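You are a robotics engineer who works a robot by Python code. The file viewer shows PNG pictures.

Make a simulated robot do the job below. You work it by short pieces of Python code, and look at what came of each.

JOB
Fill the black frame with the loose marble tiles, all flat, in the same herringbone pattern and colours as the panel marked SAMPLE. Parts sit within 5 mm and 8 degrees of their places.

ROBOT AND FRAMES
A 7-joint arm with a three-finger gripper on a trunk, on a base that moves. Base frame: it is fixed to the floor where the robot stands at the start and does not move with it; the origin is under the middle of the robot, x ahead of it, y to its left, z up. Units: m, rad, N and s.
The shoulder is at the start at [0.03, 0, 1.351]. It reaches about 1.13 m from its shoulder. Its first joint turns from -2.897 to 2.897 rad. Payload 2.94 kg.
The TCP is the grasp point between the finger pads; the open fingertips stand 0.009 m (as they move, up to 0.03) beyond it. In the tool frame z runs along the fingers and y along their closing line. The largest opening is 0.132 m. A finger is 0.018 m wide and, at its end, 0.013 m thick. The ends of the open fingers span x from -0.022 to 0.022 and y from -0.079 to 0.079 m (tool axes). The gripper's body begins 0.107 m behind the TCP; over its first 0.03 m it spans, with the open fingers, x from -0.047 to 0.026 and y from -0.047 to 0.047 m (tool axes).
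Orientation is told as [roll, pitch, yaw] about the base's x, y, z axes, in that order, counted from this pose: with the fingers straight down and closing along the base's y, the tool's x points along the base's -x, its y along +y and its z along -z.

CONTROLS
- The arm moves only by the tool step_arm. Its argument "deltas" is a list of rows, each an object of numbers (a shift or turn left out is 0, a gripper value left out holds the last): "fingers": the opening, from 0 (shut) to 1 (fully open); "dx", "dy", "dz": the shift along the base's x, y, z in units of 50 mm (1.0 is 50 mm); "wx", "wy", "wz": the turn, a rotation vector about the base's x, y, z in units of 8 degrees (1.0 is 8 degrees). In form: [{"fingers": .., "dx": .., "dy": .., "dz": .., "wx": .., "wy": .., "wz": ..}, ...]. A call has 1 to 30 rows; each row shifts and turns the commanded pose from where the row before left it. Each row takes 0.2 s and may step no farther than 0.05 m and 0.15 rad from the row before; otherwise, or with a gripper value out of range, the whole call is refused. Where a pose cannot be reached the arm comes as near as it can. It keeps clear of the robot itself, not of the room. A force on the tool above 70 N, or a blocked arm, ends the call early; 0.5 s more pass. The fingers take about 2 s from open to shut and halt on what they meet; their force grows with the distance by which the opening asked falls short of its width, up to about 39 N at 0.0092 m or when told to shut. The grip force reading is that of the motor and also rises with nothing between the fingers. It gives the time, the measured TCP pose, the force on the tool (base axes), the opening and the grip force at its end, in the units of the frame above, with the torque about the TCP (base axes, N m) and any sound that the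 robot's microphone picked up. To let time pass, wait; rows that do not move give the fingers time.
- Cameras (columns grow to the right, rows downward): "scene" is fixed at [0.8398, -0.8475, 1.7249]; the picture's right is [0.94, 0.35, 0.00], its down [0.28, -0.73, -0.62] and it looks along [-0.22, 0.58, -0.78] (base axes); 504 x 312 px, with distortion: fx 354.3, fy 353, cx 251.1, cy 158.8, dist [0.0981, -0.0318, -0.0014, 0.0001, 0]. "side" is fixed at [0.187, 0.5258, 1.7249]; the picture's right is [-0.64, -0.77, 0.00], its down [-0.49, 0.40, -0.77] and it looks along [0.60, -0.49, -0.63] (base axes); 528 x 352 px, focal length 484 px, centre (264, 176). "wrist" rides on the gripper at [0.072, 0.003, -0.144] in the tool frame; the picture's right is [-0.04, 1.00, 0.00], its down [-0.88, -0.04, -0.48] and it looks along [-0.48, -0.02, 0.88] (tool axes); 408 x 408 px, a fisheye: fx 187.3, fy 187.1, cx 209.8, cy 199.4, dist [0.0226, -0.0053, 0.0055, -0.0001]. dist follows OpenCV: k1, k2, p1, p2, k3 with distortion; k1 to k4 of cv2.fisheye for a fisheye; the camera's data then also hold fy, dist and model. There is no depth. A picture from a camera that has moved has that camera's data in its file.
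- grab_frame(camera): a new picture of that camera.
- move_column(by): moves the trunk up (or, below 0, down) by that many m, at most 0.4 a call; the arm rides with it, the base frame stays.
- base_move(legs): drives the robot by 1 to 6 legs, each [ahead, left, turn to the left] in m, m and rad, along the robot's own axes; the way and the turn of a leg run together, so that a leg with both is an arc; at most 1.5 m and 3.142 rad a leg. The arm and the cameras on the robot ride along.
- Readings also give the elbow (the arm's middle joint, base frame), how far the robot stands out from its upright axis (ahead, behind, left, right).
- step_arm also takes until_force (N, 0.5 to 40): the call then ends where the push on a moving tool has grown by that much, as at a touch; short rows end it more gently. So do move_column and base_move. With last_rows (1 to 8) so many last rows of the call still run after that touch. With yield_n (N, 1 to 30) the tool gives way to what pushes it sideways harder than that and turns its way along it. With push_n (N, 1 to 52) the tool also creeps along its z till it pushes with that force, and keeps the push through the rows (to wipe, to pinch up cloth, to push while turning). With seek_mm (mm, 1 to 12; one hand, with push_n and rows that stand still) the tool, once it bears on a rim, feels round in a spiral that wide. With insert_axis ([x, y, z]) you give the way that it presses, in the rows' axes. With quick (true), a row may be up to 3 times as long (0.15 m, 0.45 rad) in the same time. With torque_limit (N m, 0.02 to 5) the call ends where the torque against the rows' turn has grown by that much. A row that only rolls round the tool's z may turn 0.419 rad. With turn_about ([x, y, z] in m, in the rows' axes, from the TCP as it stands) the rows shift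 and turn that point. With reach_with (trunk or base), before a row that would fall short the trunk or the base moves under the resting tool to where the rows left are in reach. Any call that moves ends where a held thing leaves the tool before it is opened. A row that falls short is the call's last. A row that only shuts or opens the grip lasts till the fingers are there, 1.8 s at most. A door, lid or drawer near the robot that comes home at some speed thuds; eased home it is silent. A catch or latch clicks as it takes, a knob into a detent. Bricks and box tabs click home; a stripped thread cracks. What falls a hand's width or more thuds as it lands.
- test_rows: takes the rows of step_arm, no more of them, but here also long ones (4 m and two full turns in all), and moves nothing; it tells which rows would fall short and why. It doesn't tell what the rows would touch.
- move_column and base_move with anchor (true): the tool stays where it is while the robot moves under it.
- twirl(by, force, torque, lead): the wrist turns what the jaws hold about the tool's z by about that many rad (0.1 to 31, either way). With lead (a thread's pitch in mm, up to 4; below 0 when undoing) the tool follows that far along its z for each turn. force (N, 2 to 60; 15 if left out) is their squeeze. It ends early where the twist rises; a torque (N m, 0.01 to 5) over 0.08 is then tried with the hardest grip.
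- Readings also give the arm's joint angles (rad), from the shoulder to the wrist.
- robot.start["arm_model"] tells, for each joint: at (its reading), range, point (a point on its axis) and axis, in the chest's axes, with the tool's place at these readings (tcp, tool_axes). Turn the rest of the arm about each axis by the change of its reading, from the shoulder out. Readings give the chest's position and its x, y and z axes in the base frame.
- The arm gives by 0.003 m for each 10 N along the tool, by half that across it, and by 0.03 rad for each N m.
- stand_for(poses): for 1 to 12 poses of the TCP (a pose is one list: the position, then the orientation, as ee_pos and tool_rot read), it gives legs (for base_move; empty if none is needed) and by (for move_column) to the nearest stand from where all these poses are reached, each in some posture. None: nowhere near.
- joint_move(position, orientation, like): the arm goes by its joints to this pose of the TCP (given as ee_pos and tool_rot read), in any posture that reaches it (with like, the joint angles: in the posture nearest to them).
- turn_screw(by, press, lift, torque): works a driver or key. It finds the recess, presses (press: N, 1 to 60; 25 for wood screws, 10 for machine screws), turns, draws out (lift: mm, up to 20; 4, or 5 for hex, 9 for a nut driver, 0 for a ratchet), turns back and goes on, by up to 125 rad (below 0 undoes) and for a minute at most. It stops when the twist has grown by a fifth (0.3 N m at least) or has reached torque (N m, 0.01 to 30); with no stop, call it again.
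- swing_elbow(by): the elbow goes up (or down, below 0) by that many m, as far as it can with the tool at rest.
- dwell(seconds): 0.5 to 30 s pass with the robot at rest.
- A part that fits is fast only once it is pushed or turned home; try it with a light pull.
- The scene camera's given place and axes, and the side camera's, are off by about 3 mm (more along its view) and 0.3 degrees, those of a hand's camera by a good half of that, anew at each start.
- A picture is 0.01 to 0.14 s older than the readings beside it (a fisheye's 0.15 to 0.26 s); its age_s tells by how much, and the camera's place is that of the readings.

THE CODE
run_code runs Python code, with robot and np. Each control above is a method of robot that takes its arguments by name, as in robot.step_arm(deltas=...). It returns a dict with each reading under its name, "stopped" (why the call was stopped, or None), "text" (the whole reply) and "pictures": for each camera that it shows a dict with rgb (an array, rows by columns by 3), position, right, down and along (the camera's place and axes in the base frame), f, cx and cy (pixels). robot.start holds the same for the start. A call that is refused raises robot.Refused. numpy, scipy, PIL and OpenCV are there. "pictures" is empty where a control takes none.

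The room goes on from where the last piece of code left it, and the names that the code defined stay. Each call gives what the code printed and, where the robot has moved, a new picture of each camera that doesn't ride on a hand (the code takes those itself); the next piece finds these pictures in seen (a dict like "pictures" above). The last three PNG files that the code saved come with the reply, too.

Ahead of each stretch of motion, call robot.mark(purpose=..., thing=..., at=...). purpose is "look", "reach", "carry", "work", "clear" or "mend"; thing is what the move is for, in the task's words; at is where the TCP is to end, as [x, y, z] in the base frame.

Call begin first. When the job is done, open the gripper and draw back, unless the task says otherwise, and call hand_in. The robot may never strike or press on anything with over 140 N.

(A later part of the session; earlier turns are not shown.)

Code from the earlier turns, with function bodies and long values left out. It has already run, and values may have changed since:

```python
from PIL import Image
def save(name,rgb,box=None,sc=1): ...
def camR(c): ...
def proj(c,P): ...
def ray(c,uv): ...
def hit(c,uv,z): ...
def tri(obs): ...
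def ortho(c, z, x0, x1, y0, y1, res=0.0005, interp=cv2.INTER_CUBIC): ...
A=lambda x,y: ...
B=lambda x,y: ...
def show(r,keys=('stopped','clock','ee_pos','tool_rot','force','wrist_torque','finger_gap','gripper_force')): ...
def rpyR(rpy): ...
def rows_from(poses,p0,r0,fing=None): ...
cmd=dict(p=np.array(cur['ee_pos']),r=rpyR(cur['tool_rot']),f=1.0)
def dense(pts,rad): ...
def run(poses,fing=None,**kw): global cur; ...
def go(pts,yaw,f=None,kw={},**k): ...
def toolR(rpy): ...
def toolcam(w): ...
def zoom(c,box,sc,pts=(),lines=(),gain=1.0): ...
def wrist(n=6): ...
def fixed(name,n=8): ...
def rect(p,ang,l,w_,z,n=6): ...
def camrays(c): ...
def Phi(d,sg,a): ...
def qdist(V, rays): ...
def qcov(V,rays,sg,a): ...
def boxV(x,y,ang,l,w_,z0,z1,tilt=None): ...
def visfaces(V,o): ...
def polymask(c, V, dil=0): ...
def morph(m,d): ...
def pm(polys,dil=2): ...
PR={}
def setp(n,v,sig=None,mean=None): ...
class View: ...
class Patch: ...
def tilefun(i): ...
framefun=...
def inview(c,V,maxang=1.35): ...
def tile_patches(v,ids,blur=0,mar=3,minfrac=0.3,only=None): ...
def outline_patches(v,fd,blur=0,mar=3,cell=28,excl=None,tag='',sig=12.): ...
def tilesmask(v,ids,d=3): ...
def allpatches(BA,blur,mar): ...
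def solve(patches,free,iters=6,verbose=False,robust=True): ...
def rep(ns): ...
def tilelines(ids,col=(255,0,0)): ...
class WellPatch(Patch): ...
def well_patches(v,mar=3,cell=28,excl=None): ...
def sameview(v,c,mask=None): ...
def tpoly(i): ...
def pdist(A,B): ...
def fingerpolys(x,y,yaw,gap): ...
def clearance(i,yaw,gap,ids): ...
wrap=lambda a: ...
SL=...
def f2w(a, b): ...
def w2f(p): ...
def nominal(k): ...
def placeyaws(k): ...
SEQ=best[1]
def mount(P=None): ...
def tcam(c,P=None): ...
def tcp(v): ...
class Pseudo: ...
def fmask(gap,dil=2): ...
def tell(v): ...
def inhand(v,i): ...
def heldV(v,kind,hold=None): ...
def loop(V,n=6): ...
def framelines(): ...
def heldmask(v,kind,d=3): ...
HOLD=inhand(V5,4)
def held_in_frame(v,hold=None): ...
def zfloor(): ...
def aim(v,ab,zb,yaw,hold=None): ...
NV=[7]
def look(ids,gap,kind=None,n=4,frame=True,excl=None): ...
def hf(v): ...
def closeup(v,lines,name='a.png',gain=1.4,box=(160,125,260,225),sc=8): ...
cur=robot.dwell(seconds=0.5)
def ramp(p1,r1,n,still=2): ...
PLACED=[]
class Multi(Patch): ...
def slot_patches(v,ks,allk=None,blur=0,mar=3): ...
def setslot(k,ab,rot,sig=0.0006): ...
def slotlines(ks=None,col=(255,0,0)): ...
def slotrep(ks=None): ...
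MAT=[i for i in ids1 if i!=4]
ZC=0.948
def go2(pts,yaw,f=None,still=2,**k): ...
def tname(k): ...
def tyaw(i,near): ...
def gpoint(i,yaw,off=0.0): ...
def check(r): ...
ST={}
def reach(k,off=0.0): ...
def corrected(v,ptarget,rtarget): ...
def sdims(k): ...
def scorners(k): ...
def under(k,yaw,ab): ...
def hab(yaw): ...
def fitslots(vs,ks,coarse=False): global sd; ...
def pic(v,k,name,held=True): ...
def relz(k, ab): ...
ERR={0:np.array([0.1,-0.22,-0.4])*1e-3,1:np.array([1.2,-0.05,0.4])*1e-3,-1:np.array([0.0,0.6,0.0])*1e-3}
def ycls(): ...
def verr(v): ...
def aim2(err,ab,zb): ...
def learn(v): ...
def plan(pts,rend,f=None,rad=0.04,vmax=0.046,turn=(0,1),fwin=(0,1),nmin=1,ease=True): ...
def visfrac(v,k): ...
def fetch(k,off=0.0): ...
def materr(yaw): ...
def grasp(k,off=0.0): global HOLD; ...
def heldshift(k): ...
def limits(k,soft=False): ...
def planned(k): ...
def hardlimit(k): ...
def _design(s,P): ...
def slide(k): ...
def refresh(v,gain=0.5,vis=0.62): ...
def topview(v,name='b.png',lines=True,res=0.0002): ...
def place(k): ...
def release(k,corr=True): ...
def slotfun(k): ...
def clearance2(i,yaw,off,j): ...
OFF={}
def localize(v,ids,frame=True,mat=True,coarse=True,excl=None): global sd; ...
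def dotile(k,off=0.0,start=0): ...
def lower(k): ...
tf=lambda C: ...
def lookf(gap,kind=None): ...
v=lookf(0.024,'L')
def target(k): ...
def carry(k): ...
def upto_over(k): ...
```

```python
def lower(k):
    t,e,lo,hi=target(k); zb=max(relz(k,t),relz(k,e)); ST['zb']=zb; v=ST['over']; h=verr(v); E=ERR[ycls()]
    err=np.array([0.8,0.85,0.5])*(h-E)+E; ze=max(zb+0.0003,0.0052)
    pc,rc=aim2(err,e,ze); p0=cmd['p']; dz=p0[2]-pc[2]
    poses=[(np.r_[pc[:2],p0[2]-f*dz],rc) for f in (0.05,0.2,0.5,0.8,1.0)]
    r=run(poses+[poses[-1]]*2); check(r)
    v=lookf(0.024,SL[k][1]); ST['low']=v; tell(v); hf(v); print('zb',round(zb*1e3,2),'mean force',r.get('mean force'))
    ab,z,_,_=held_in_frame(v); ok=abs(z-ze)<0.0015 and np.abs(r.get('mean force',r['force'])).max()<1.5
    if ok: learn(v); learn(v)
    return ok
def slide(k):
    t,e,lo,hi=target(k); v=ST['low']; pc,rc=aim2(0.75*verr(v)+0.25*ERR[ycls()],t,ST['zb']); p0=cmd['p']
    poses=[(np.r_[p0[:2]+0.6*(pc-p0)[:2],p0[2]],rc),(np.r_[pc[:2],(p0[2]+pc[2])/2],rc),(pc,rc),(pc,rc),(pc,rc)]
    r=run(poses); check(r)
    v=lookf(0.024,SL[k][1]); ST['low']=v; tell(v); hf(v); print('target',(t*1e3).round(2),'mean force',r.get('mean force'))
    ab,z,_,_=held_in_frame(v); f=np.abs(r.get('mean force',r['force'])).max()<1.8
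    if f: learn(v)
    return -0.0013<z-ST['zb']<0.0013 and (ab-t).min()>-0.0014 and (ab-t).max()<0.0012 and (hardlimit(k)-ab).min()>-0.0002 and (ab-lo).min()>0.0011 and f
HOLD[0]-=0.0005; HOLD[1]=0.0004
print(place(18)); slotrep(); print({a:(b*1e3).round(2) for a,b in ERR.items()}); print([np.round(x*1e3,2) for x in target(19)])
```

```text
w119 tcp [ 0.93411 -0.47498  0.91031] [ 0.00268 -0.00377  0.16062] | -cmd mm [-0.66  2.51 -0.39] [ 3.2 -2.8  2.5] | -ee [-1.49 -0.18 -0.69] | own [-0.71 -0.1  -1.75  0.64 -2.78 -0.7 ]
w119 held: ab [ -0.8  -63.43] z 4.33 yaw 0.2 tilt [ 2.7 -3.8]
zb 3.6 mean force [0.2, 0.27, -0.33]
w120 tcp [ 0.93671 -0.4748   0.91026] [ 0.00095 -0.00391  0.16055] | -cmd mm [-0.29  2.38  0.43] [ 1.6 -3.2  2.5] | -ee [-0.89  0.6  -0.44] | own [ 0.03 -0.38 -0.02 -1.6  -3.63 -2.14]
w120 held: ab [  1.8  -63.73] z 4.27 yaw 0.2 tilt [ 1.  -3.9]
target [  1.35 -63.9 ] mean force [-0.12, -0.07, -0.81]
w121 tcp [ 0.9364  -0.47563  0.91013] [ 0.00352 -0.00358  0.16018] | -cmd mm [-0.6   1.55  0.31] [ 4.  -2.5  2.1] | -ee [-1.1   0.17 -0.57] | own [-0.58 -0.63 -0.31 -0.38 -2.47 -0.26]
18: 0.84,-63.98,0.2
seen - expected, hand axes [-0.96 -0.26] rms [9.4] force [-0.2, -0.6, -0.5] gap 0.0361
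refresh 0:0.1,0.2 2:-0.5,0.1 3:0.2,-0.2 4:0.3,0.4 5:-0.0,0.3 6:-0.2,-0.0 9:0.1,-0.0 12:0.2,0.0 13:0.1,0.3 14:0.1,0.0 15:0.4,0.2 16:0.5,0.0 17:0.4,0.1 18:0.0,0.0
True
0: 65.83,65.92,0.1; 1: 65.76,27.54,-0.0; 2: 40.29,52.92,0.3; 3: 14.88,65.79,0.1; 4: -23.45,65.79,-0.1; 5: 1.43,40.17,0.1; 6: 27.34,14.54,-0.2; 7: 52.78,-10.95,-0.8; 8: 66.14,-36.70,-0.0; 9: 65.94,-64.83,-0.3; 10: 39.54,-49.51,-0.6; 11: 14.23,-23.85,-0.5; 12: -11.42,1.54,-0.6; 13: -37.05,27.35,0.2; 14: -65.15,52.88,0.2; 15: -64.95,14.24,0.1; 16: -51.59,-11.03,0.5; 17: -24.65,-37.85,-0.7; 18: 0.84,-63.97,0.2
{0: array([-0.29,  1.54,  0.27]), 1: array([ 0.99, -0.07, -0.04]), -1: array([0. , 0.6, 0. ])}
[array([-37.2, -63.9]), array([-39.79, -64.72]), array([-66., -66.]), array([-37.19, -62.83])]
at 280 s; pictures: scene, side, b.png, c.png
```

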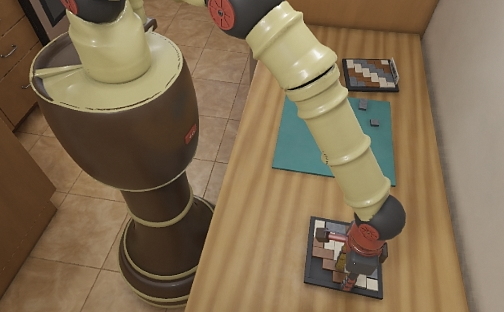

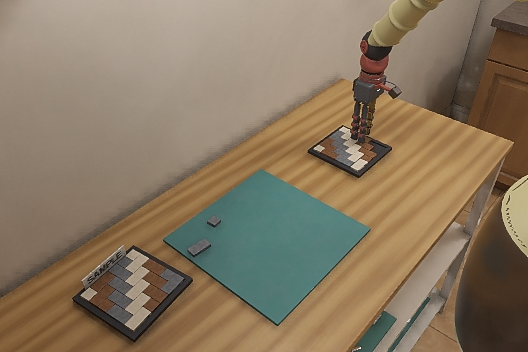

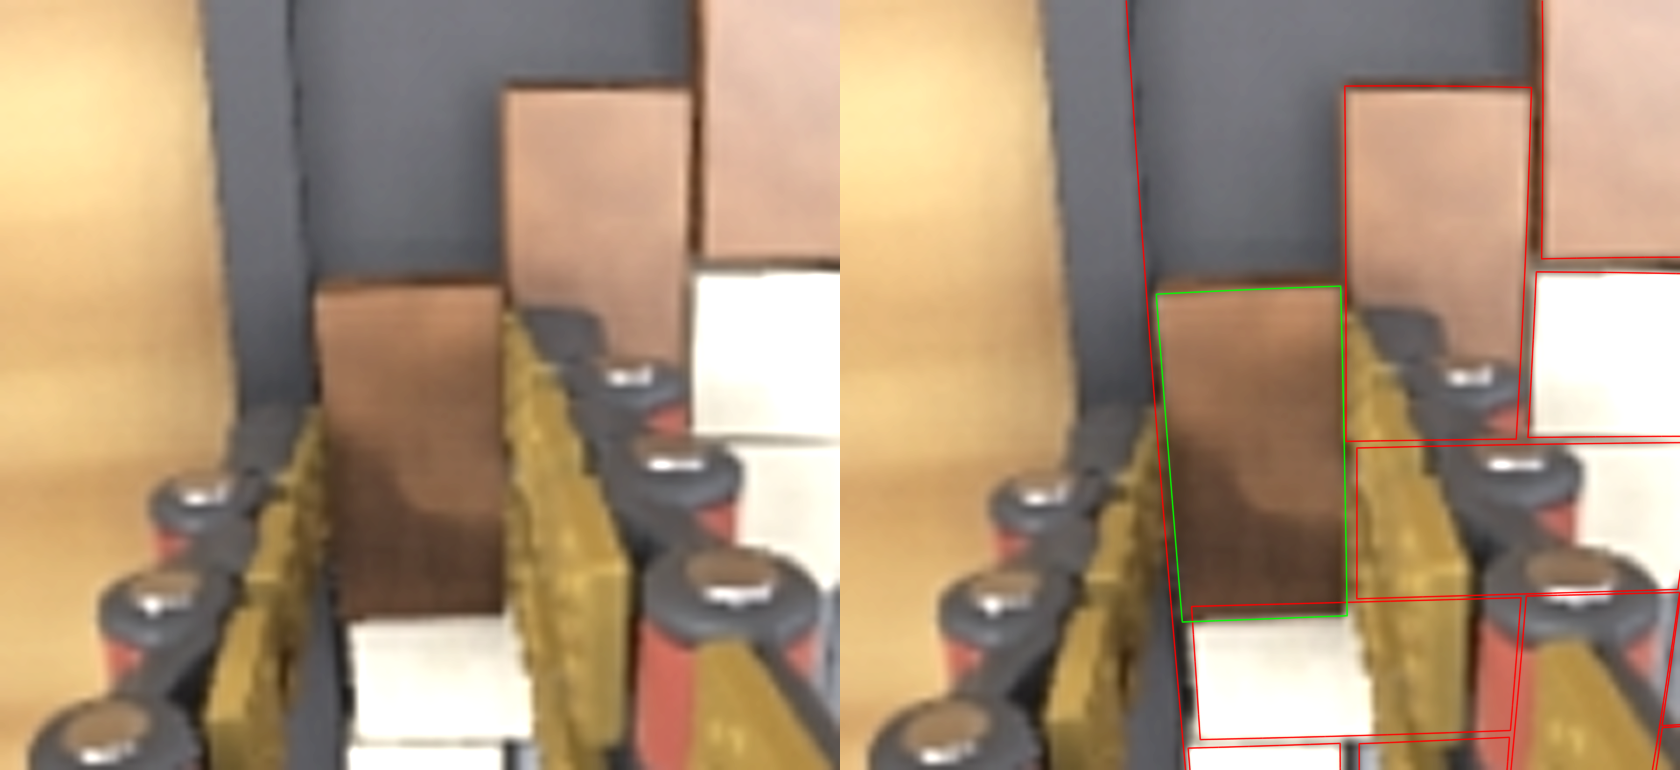

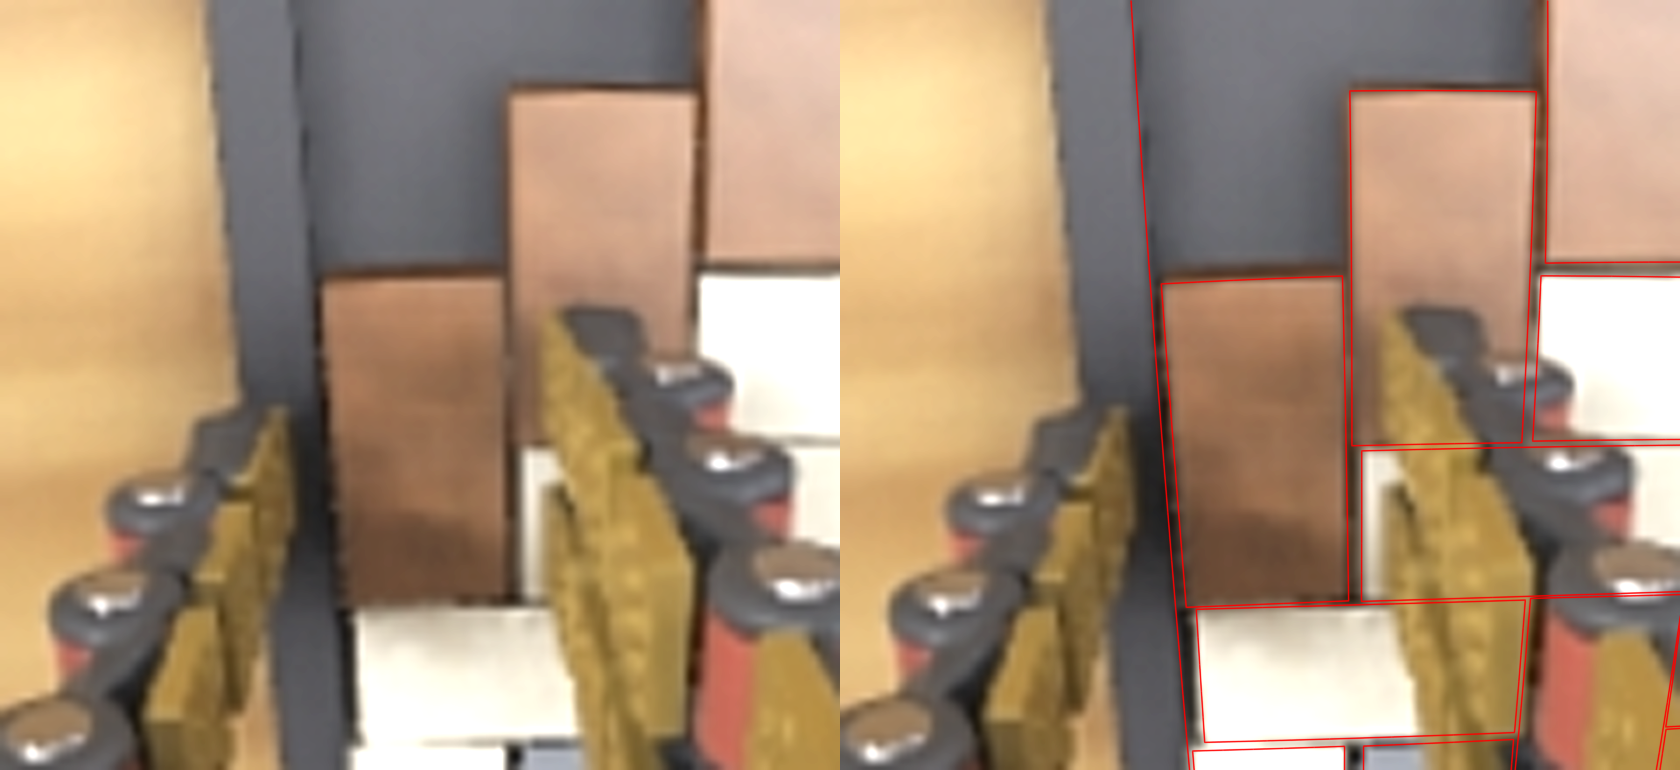

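```python
ERR[1]=np.array([0.6,2.0,0.1])*1e-3
def materr(yaw): return np.array([-0.2+1.1*max(0,np.sin(yaw))**2,2.6,1.2])*1e-3
print(upto_over(19))
```

```text
=== tile 19 ('G', 'S', 4, 5, 'S')
w122 tcp [0.92919 0.0839  0.9213 ] [-0.00118  0.00012  0.29155] | -cmd mm [-0.1   5.32  0.3 ] [-1.2 -0.2  7.8] | -ee [-2.01  1.5   1.9 ] | own [-1.77  2.45  1.4  -0.48  0.66  1.73]
tile 1 refit mm/mrad [  0.29  -0.39 -19.67] rms 7.1 bad []
w123 tcp [0.92915 0.07864 0.90503] [-0.00276  0.00314  0.27694] | -cmd mm [-0.5   3.81  1.12] [-3.5  2.3  5. ] | -ee [-0.45  0.74  0.83] | own [-0.5   0.35  0.64  1.52  1.14  0.89]
gap 0.0251 grip 14.8 force [0.8, 0.4, -0.3] HOLD [  0.34   0.25 -36.96] depth 3.56
w124 tcp [ 0.89609 -0.48194  0.91696] [-0.00038 -0.0032   1.72693] | -cmd mm [-0.07  2.1  -0.09] [ 3.2  0.6 -2. ] | -ee [-0.81 -0.34  0.46] | own [ 0.94 -2.09 -0.07  0.99  3.79  0.66]
w124 held: ab [-40.42 -64.39] z 11.81 yaw 89.94 tilt [-0.4 -3.2]
gap 0.0251 grip 14.9 target [-37.2 -63.9] entry [-39.79 -64.72] free [28.8  3.2] nominal [-39. -65.]
ends [array([1.03, 0.5 ]), array([0.1 , 0.48])]
True
at 292 s; pictures: scene, side, a.png
```

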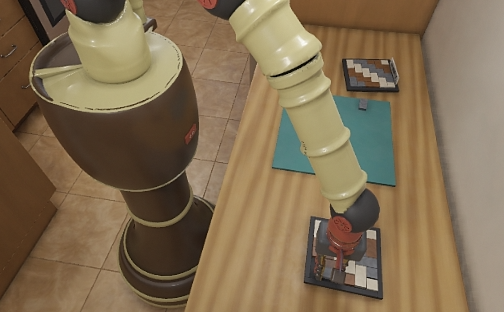

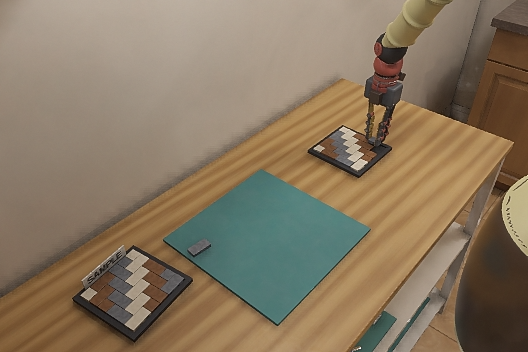

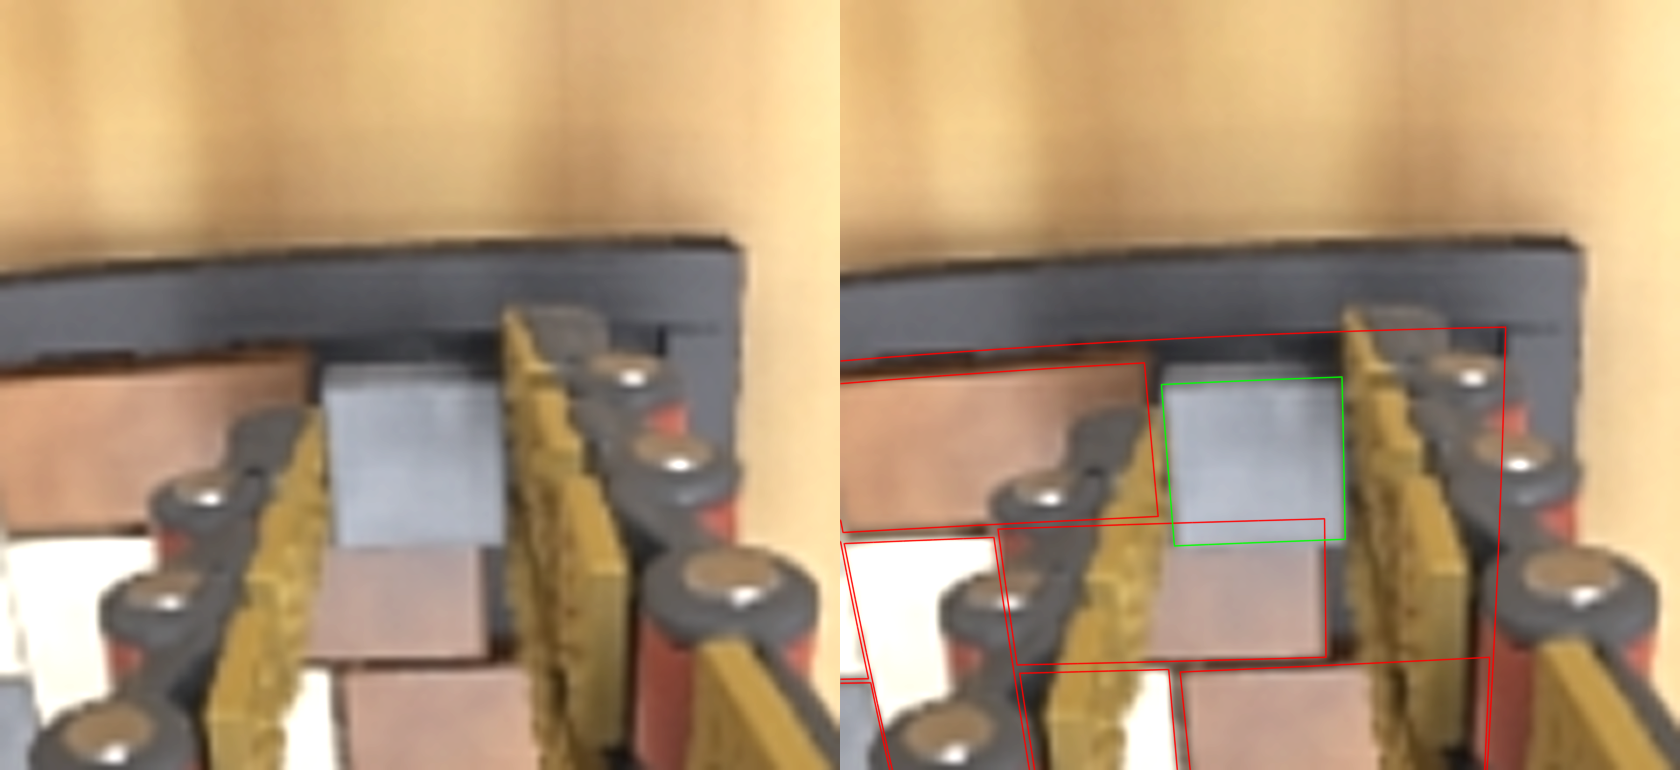

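```python
_target=target
def target(k):
    t,e,lo,hi=_target(k)
    if k==19: t[0]=-0.0369
    return t,e,lo,hi
def lower(k,err):
    t,e,lo,hi=target(k); zb=max(relz(k,t),relz(k,e)); ST['zb']=zb; ze=max(zb+0.0003,0.0054)
    pc,rc=aim2(err,e,ze); p0=cmd['p']; dz=p0[2]-pc[2]
    poses=[(np.r_[pc[:2],p0[2]-f*dz],rc) for f in (0.05,0.2,0.5,0.8,1.0)]
    r=run(poses+[poses[-1]]*2); check(r)
    v=lookf(0.024,SL[k][1]); ST['low']=v; tell(v); hf(v); print('zb',round(zb*1e3,2),'mean force',r.get('mean force'))
    ab,z,_,_=held_in_frame(v); ok=abs(z-ze)<0.0015 and np.abs(r.get('mean force',r['force'])).max()<1.5
    if ok: learn(v); learn(v)
    return ok
def place(k,err):
    ok=lower(k,err); pic(ST['low'],k,'a.png')
    if not ok: print('STOP after lower'); return False
    ab,z,_,_=held_in_frame(ST['low']); t=target(k)[0]
    if np.abs(ab-t).max()>0.0007 or not -0.001<z-ST['zb']<0.0006:
        ok=slide(k); pic(ST['low'],k,'b.png')
        if not ok: print('STOP after slide'); return False
    ok=release(k); refresh(ST['rel']); pic(ST['rel'],k,'c.png',False); return ok
HOLD[0]+=0.0003; HOLD[1]=0.0005
print(place(19,np.array([0.3,2.75,0.0])*1e-3)); slotrep(); print({a:(b*1e3).round(2) for a,b in ERR.items()}); print([np.round(x*1e3,2) for x in target(20)])
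```

```text
w125 tcp [ 0.89697 -0.48189  0.90926] [-0.00239 -0.00394  1.72656] | -cmd mm [ 0.22  3.15 -1.29] [ 4.3 -1.2 -2.3] | -ee [ 0.87  0.11 -0.34] | own [ 2.63  0.41 -1.03  0.45  3.3  -2.22]
w125 held: ab [-39.72 -64.16] z 4.11 yaw 89.92 tilt [-2.4 -3.9]
zb 4.44 mean force [0.44, 0.05, 0.04]
w126 tcp [ 0.89924 -0.4812   0.91069] [-0.00257 -0.00091  1.72612] | -cmd mm [-0.27  2.82  0.01] [ 1.3 -1.9 -2.8] | -ee [-0.06  0.2   0.19] | own [ 0.87  0.32  0.52 -0.47  0.95 -0.74]
w126 held: ab [-37.37 -63.95] z 5.54 yaw 89.9 tilt [-2.6 -0.9]
target [-36.9 -63.9] mean force [-0.22, -0.09, -0.09]
w127 tcp [ 0.89894 -0.48182  0.91087] [-0.00098 -0.00382  1.73221] | -cmd mm [-0.57  2.2   0.19] [3.9 0.1 3.3] | -ee [-0.16 -0.02  0.47] | own [ 0.9   0.27 -0.01 -1.61  0.44 -0.23]
19: -37.33,-65.56,0.6
seen - expected, hand axes [-1.61 -0.04] rms [7.6] force [0.0, 0.5, -1.0] gap 0.0356
refresh 3:0.3,0.2 4:-0.3,0.1 5:-0.3,0.2 8:-0.1,-0.1 9:-0.2,0.1 10:0.3,-0.0 12:-0.1,0.1 13:-0.1,0.3 14:-0.1,0.1 18:0.2,-0.1 19:0.0,-0.0
False
0: 65.83,65.92,0.1; 1: 65.76,27.54,-0.0; 2: 40.29,52.92,0.3; 3: 15.01,65.88,0.4; 4: -23.62,65.83,-0.6; 5: 1.30,40.28,0.2; 6: 27.34,14.54,-0.2; 7: 52.78,-10.95,-0.8; 8: 66.07,-36.76,0.1; 9: 65.86,-64.79,0.1; 10: 39.68,-49.52,-0.5; 11: 14.23,-23.85,-0.5; 12: -11.48,1.58,-0.7; 13: -37.11,27.48,0.1; 14: -65.18,52.90,-0.2; 15: -64.95,14.24,0.1; 16: -51.59,-11.03,0.5; 17: -24.65,-37.85,-0.7; 18: 0.96,-64.01,0.1; 19: -37.32,-65.56,0.6
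{0: array([-0.29,  1.54,  0.27]), 1: array([ 0.26,  2.58, -0.38]), -1: array([0. , 0.6, 0. ])}
[array([-63.9 , -50.83]), array([-64.7 , -51.43]), array([-66., -53.]), array([-62.81, -49.26])]
at 296 s; pictures: scene, side, a.png, b.png, c.png
```

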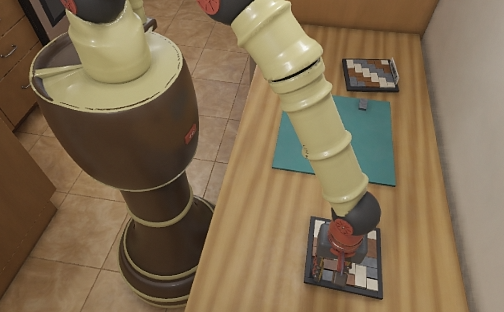

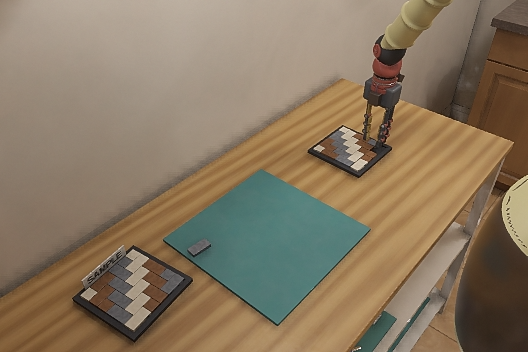

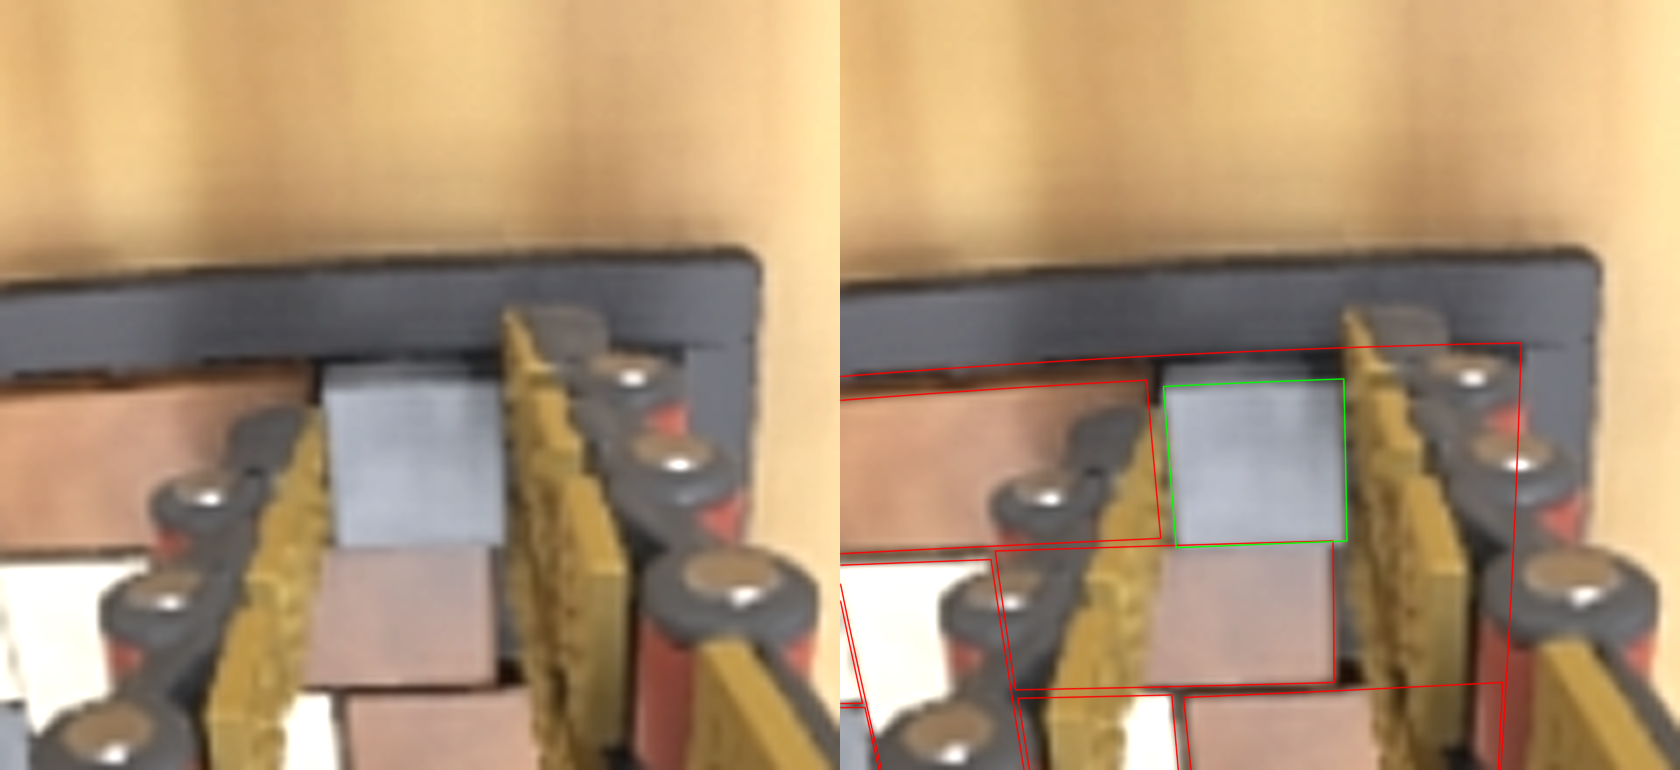

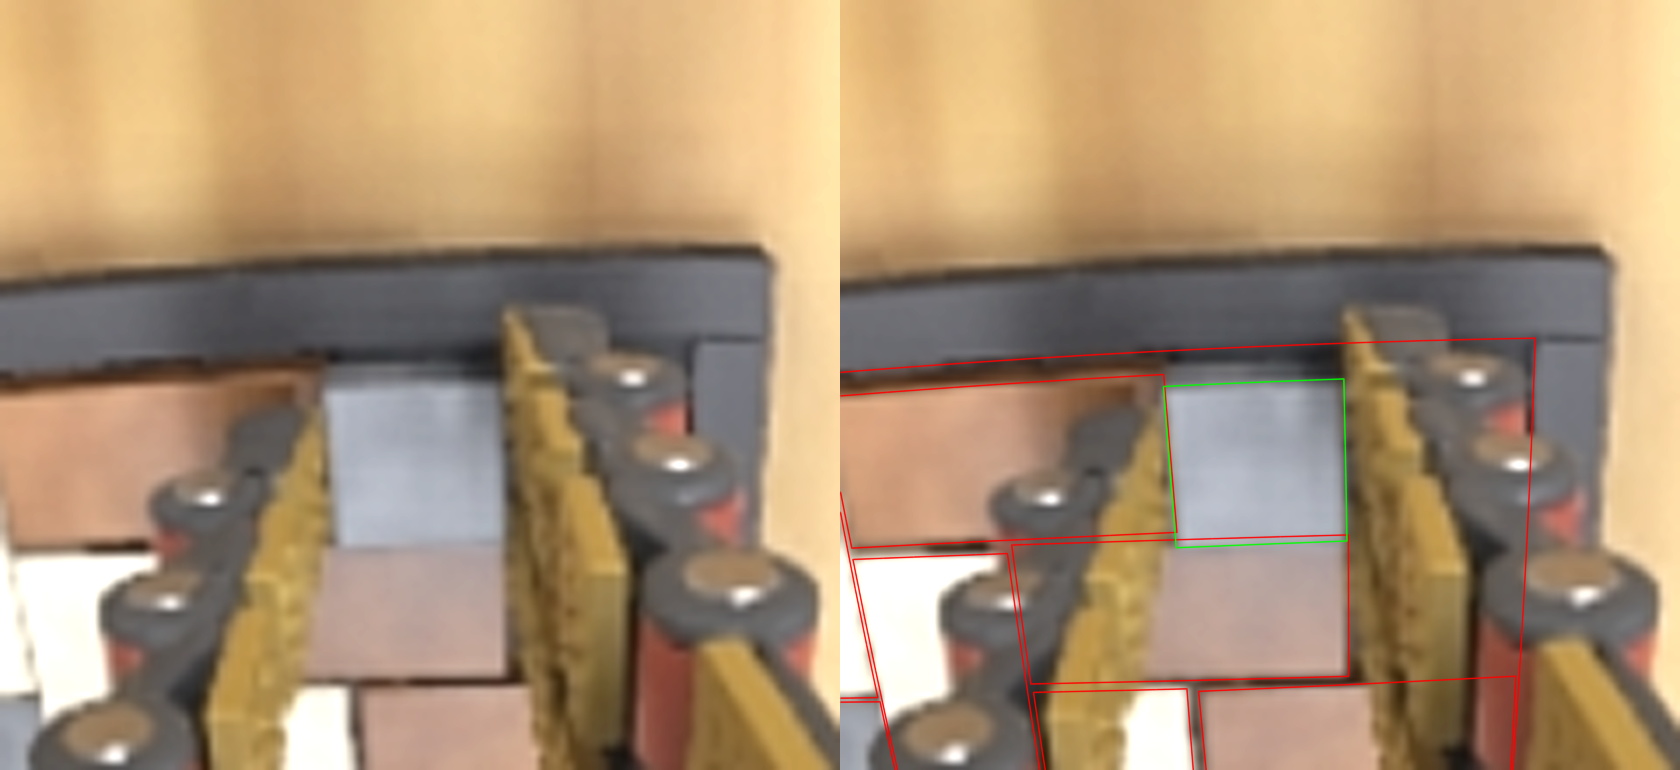

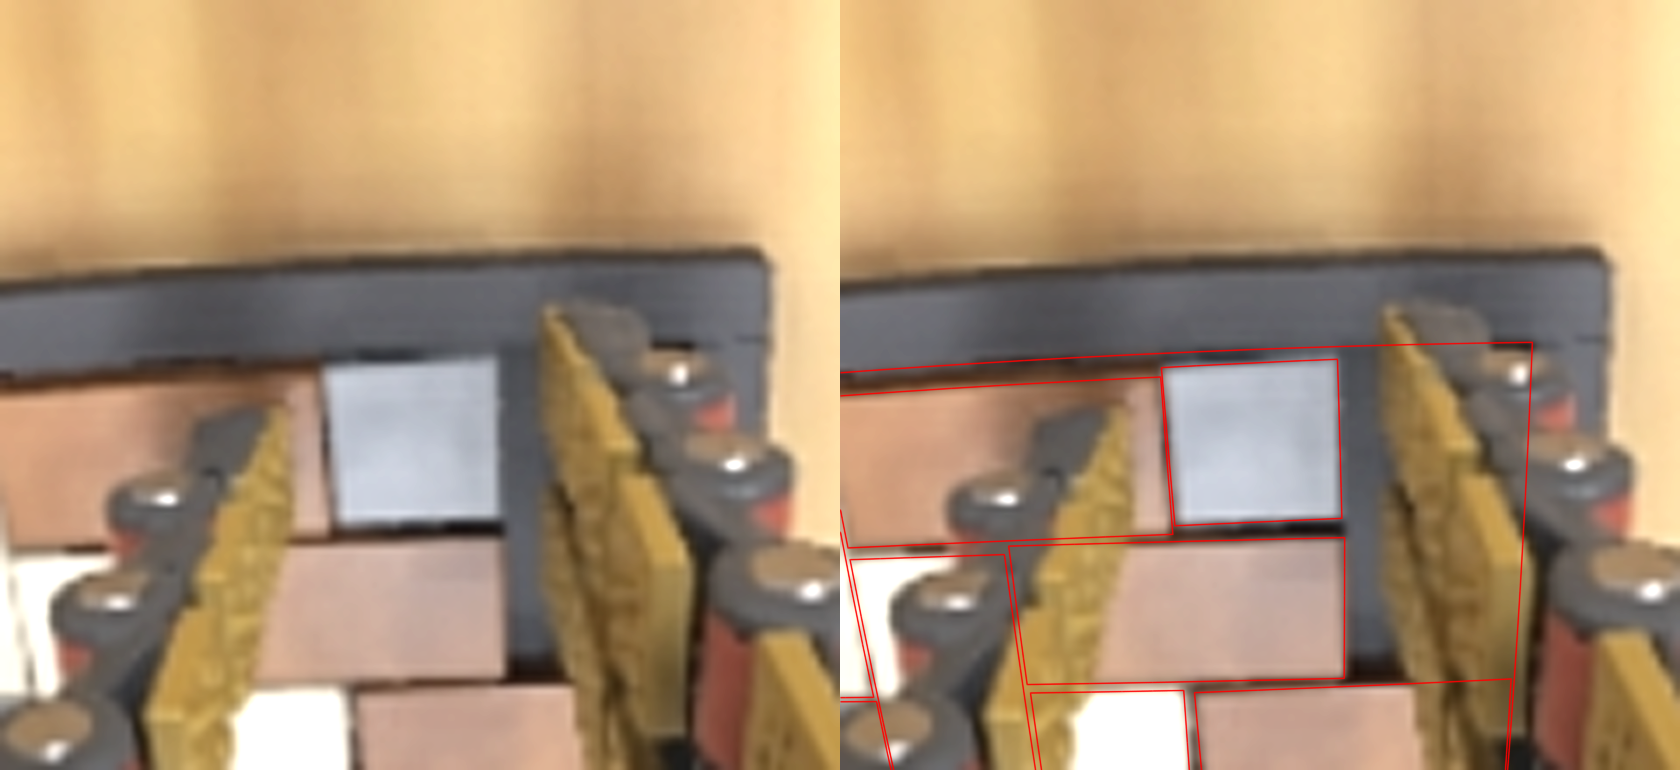

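```python
ERR[1]=np.array([0.1,2.4,-0.3])*1e-3
def materr(yaw): return np.array([-0.4+1.1*max(0,np.sin(yaw))**2,3.2,1.1])*1e-3
print(upto_over(20))
```

```text
=== tile 20 ('G', 'L', 5, 4.5, 'H')
w128 tcp [0.87857 0.15992 0.92368] [-0.00296 -0.00505  1.65283] | -cmd mm [-0.12  4.7   2.68] [ 5.3 -2.5  2.6] | -ee [0.37 1.22 2.08] | own [ 1.02  0.86  1.3  -0.04  0.42  0.14]
tile 6 refit mm/mrad [ -0.06   0.47 -36.23] rms 7.6 bad []
w129 tcp [0.87827 0.15574 0.90615] [-0.00093 -0.00251  1.62984] | -cmd mm [-0.15  3.8   2.76] [ 2.6 -0.8  1.3] | -ee [0.37 1.54 2.25] | own [ 0.91  1.92  0.56  1.26 -1.02 -0.13]
gap 0.0251 grip 11.8 force [-0.7, -0.4, 0.0] HOLD [ -0.36   0.25 -38.08] depth 2.43
STOP after grasp
False
at 303 s; pictures: scene, side, a.png
```

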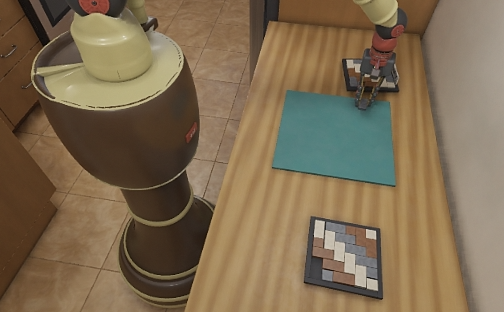

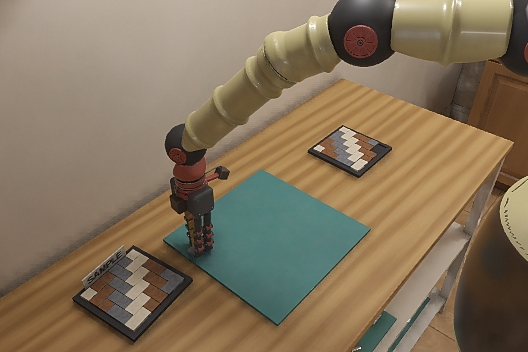

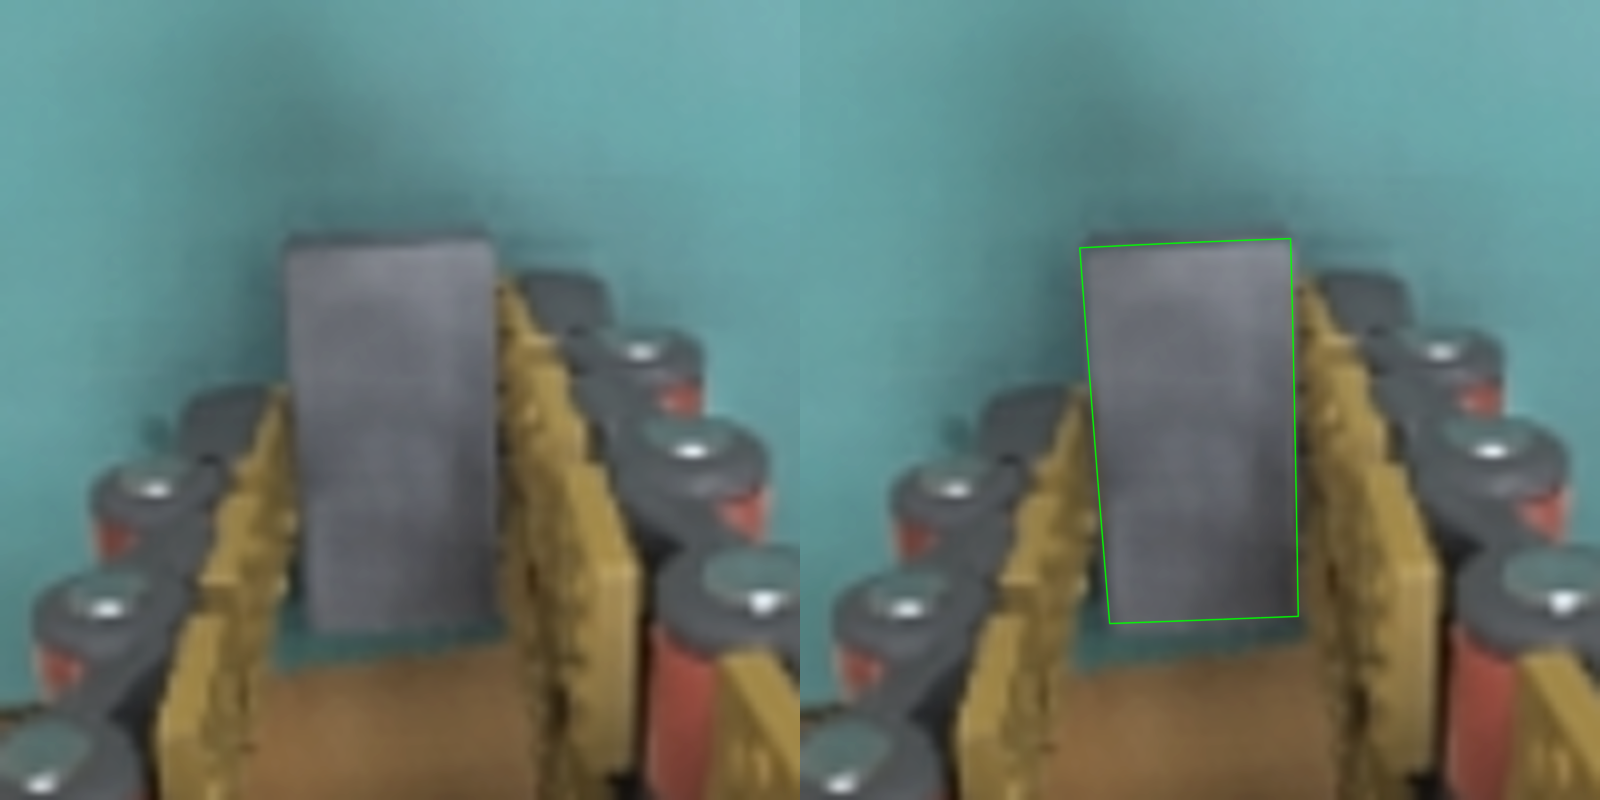

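```python
HOLD[2]=-0.0373; HOLD[1]=0.0005
print(carry(20)); pic(ST['over'],20,'a.png'); print('ends',heldshift(20))
```

```text
w130 tcp [ 0.86981 -0.47474  0.91855] [-0.00199 -0.0031   1.72927] | -cmd mm [-0.3  -0.27  0.76] [ 3.4 -1.   0.4] | -ee [-0.59 -1.64  0.85] | own [ 2.2  -1.9   0.82  1.59  0.61  0.61]
w130 held: ab [-65.44 -53.89] z 13.06 yaw 90.08 tilt [-2.  -3.1]
gap 0.0251 grip 12.1 target [-63.9  -50.83] entry [-64.7  -51.43] free [3.2 3.7] nominal [-65. -52.]
True
ends [array([1.12, 0.38]), array([ 0.36, -1.46])]
at 309 s; pictures: scene, side, a.png
```

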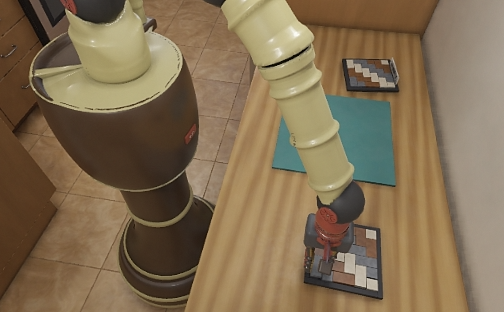

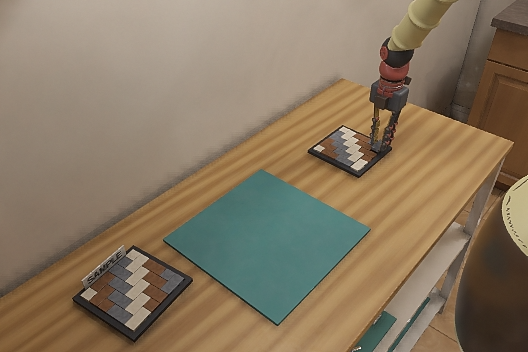

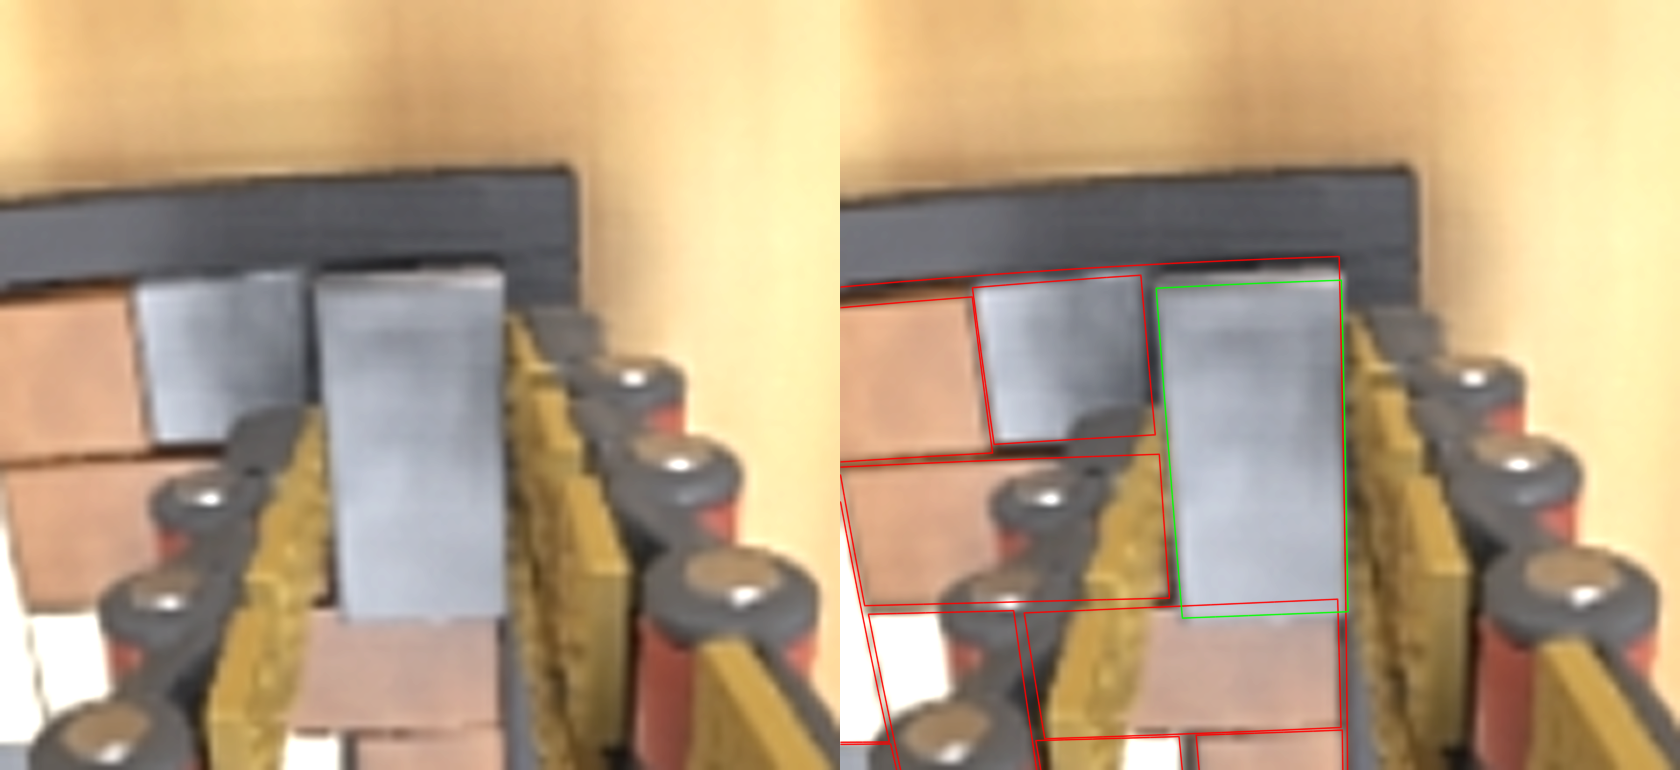

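```python
HOLD[0]+=0.0003
t,e,lo,hi=target(20)
pc,rc=aim2(np.array([-0.1,1.7,0.3])*1e-3,e,0.0113)
r=run(ramp(pc,rc,2,2)); check(r)
v=lookf(0.024,'L'); ST['over']=v; tell(v); hf(v); print(r.get('mean force')); pic(v,20,'a.png')
```

```text
w131 tcp [ 0.8691  -0.47334  0.9168 ] [-0.00208 -0.00351  1.72921] | -cmd mm [-1.26  0.73  0.32] [ 3.8 -1.   0.3] | -ee [-0.8  -0.44  0.6 ] | own [ 1.38  0.44 -0.35  0.58  0.69  0.23]
w131 held: ab [-65.93 -52.08] z 11.32 yaw 90.07 tilt [-2.1 -3.5]
[0.25, 0.2, -0.06]
at 310 s; pictures: scene, side, a.png
```

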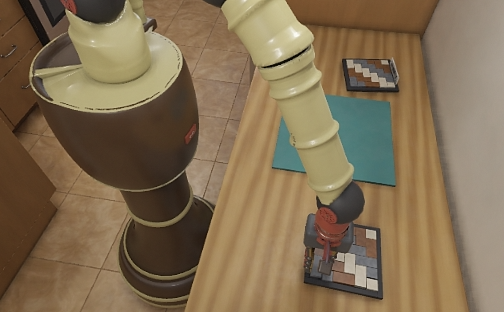

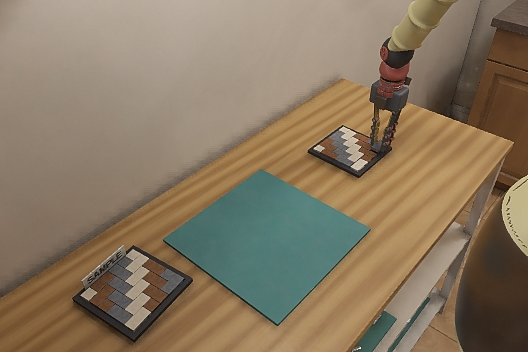

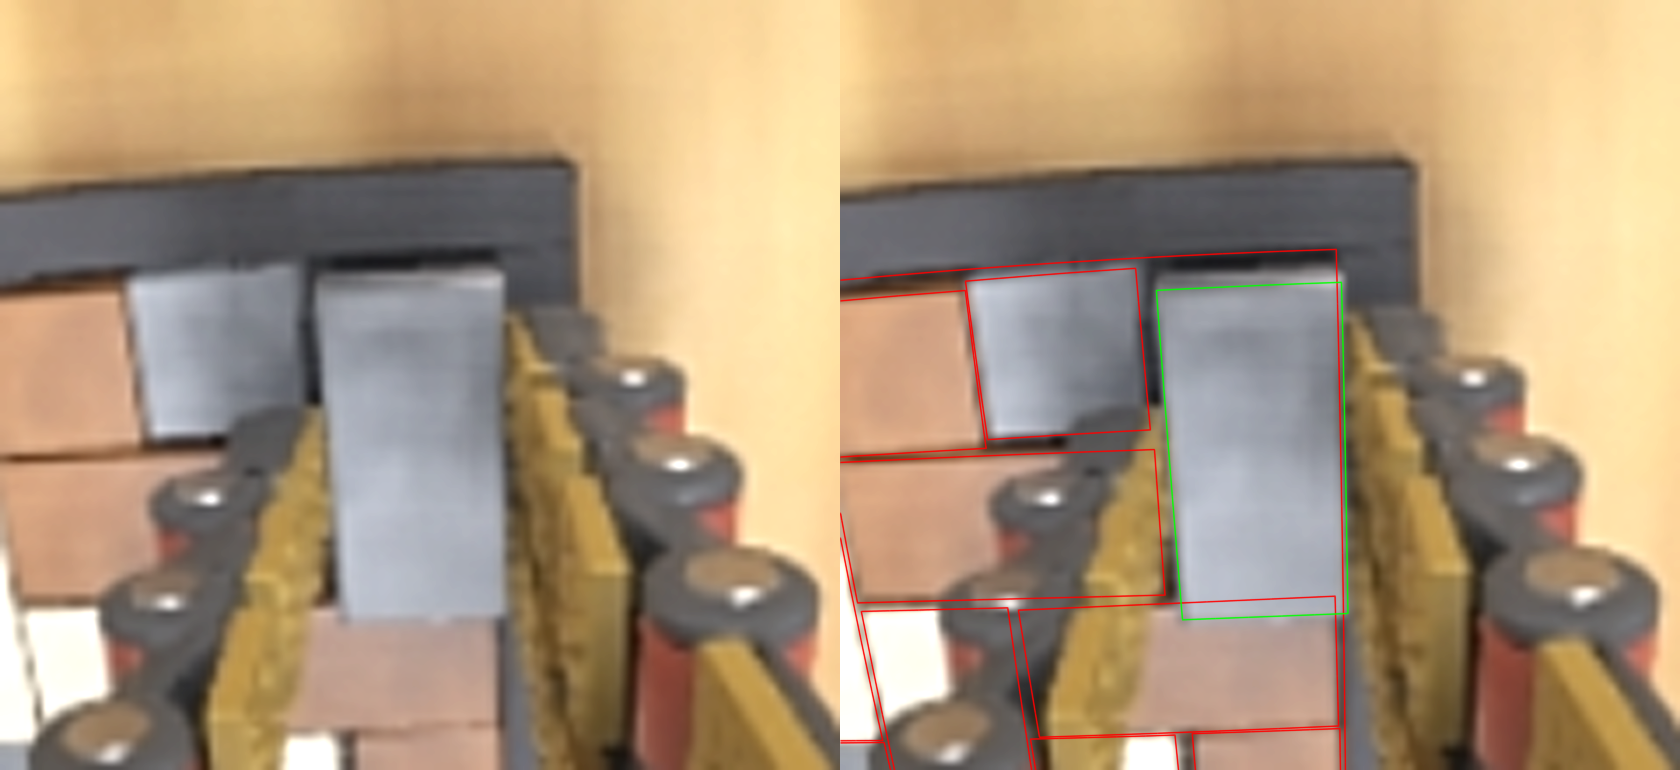

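```python
ERR[1]=np.array([-0.6,1.3,-0.1])*1e-3
ok=lower(20,ERR[1]); pic(ST['low'],20,'a.png'); print(ok)
if ok:
    ab,z,_,_=held_in_frame(ST['low']); t=target(20)[0]
    if np.abs(ab-t).max()>0.0006 or not -0.001<z-ST['zb']<0.0006:
        ok=slide(20); pic(ST['low'],20,'b.png'); print(ok)
```

```text
w132 tcp [ 0.87022 -0.47234  0.91231] [-0.00131 -0.00253  1.72944] | -cmd mm [-0.64  1.33  1.32] [ 2.7 -0.4  0.5] | -ee [ 0.22 -0.34 -0.39] | own [ 0.6  -1.2  -1.48  0.42  1.17  0.49]
w132 held: ab [-64.69 -51.3 ] z 6.82 yaw 90.09 tilt [-1.3 -2.5]
zb 4.1 mean force [0.35, -0.02, -0.26]
True
w133 tcp [ 0.87106 -0.47146  0.90899] [-0.00254 -0.00347  1.72809] | -cmd mm [-0.53  1.51  0.52] [ 3.8 -1.5 -0.8] | -ee [ 1.36 -0.46  1.19] | own [ 2.49 -1.49  0.63  1.14  0.61  0.03]
w133 held: ab [-63.67 -50.53] z 3.5 yaw 90.01 tilt [-2.5 -3.5]
target [-63.9  -50.83] mean force [-0.07, 0.11, -0.46]
True
at 312 s; pictures: scene, side, a.png, b.png
```

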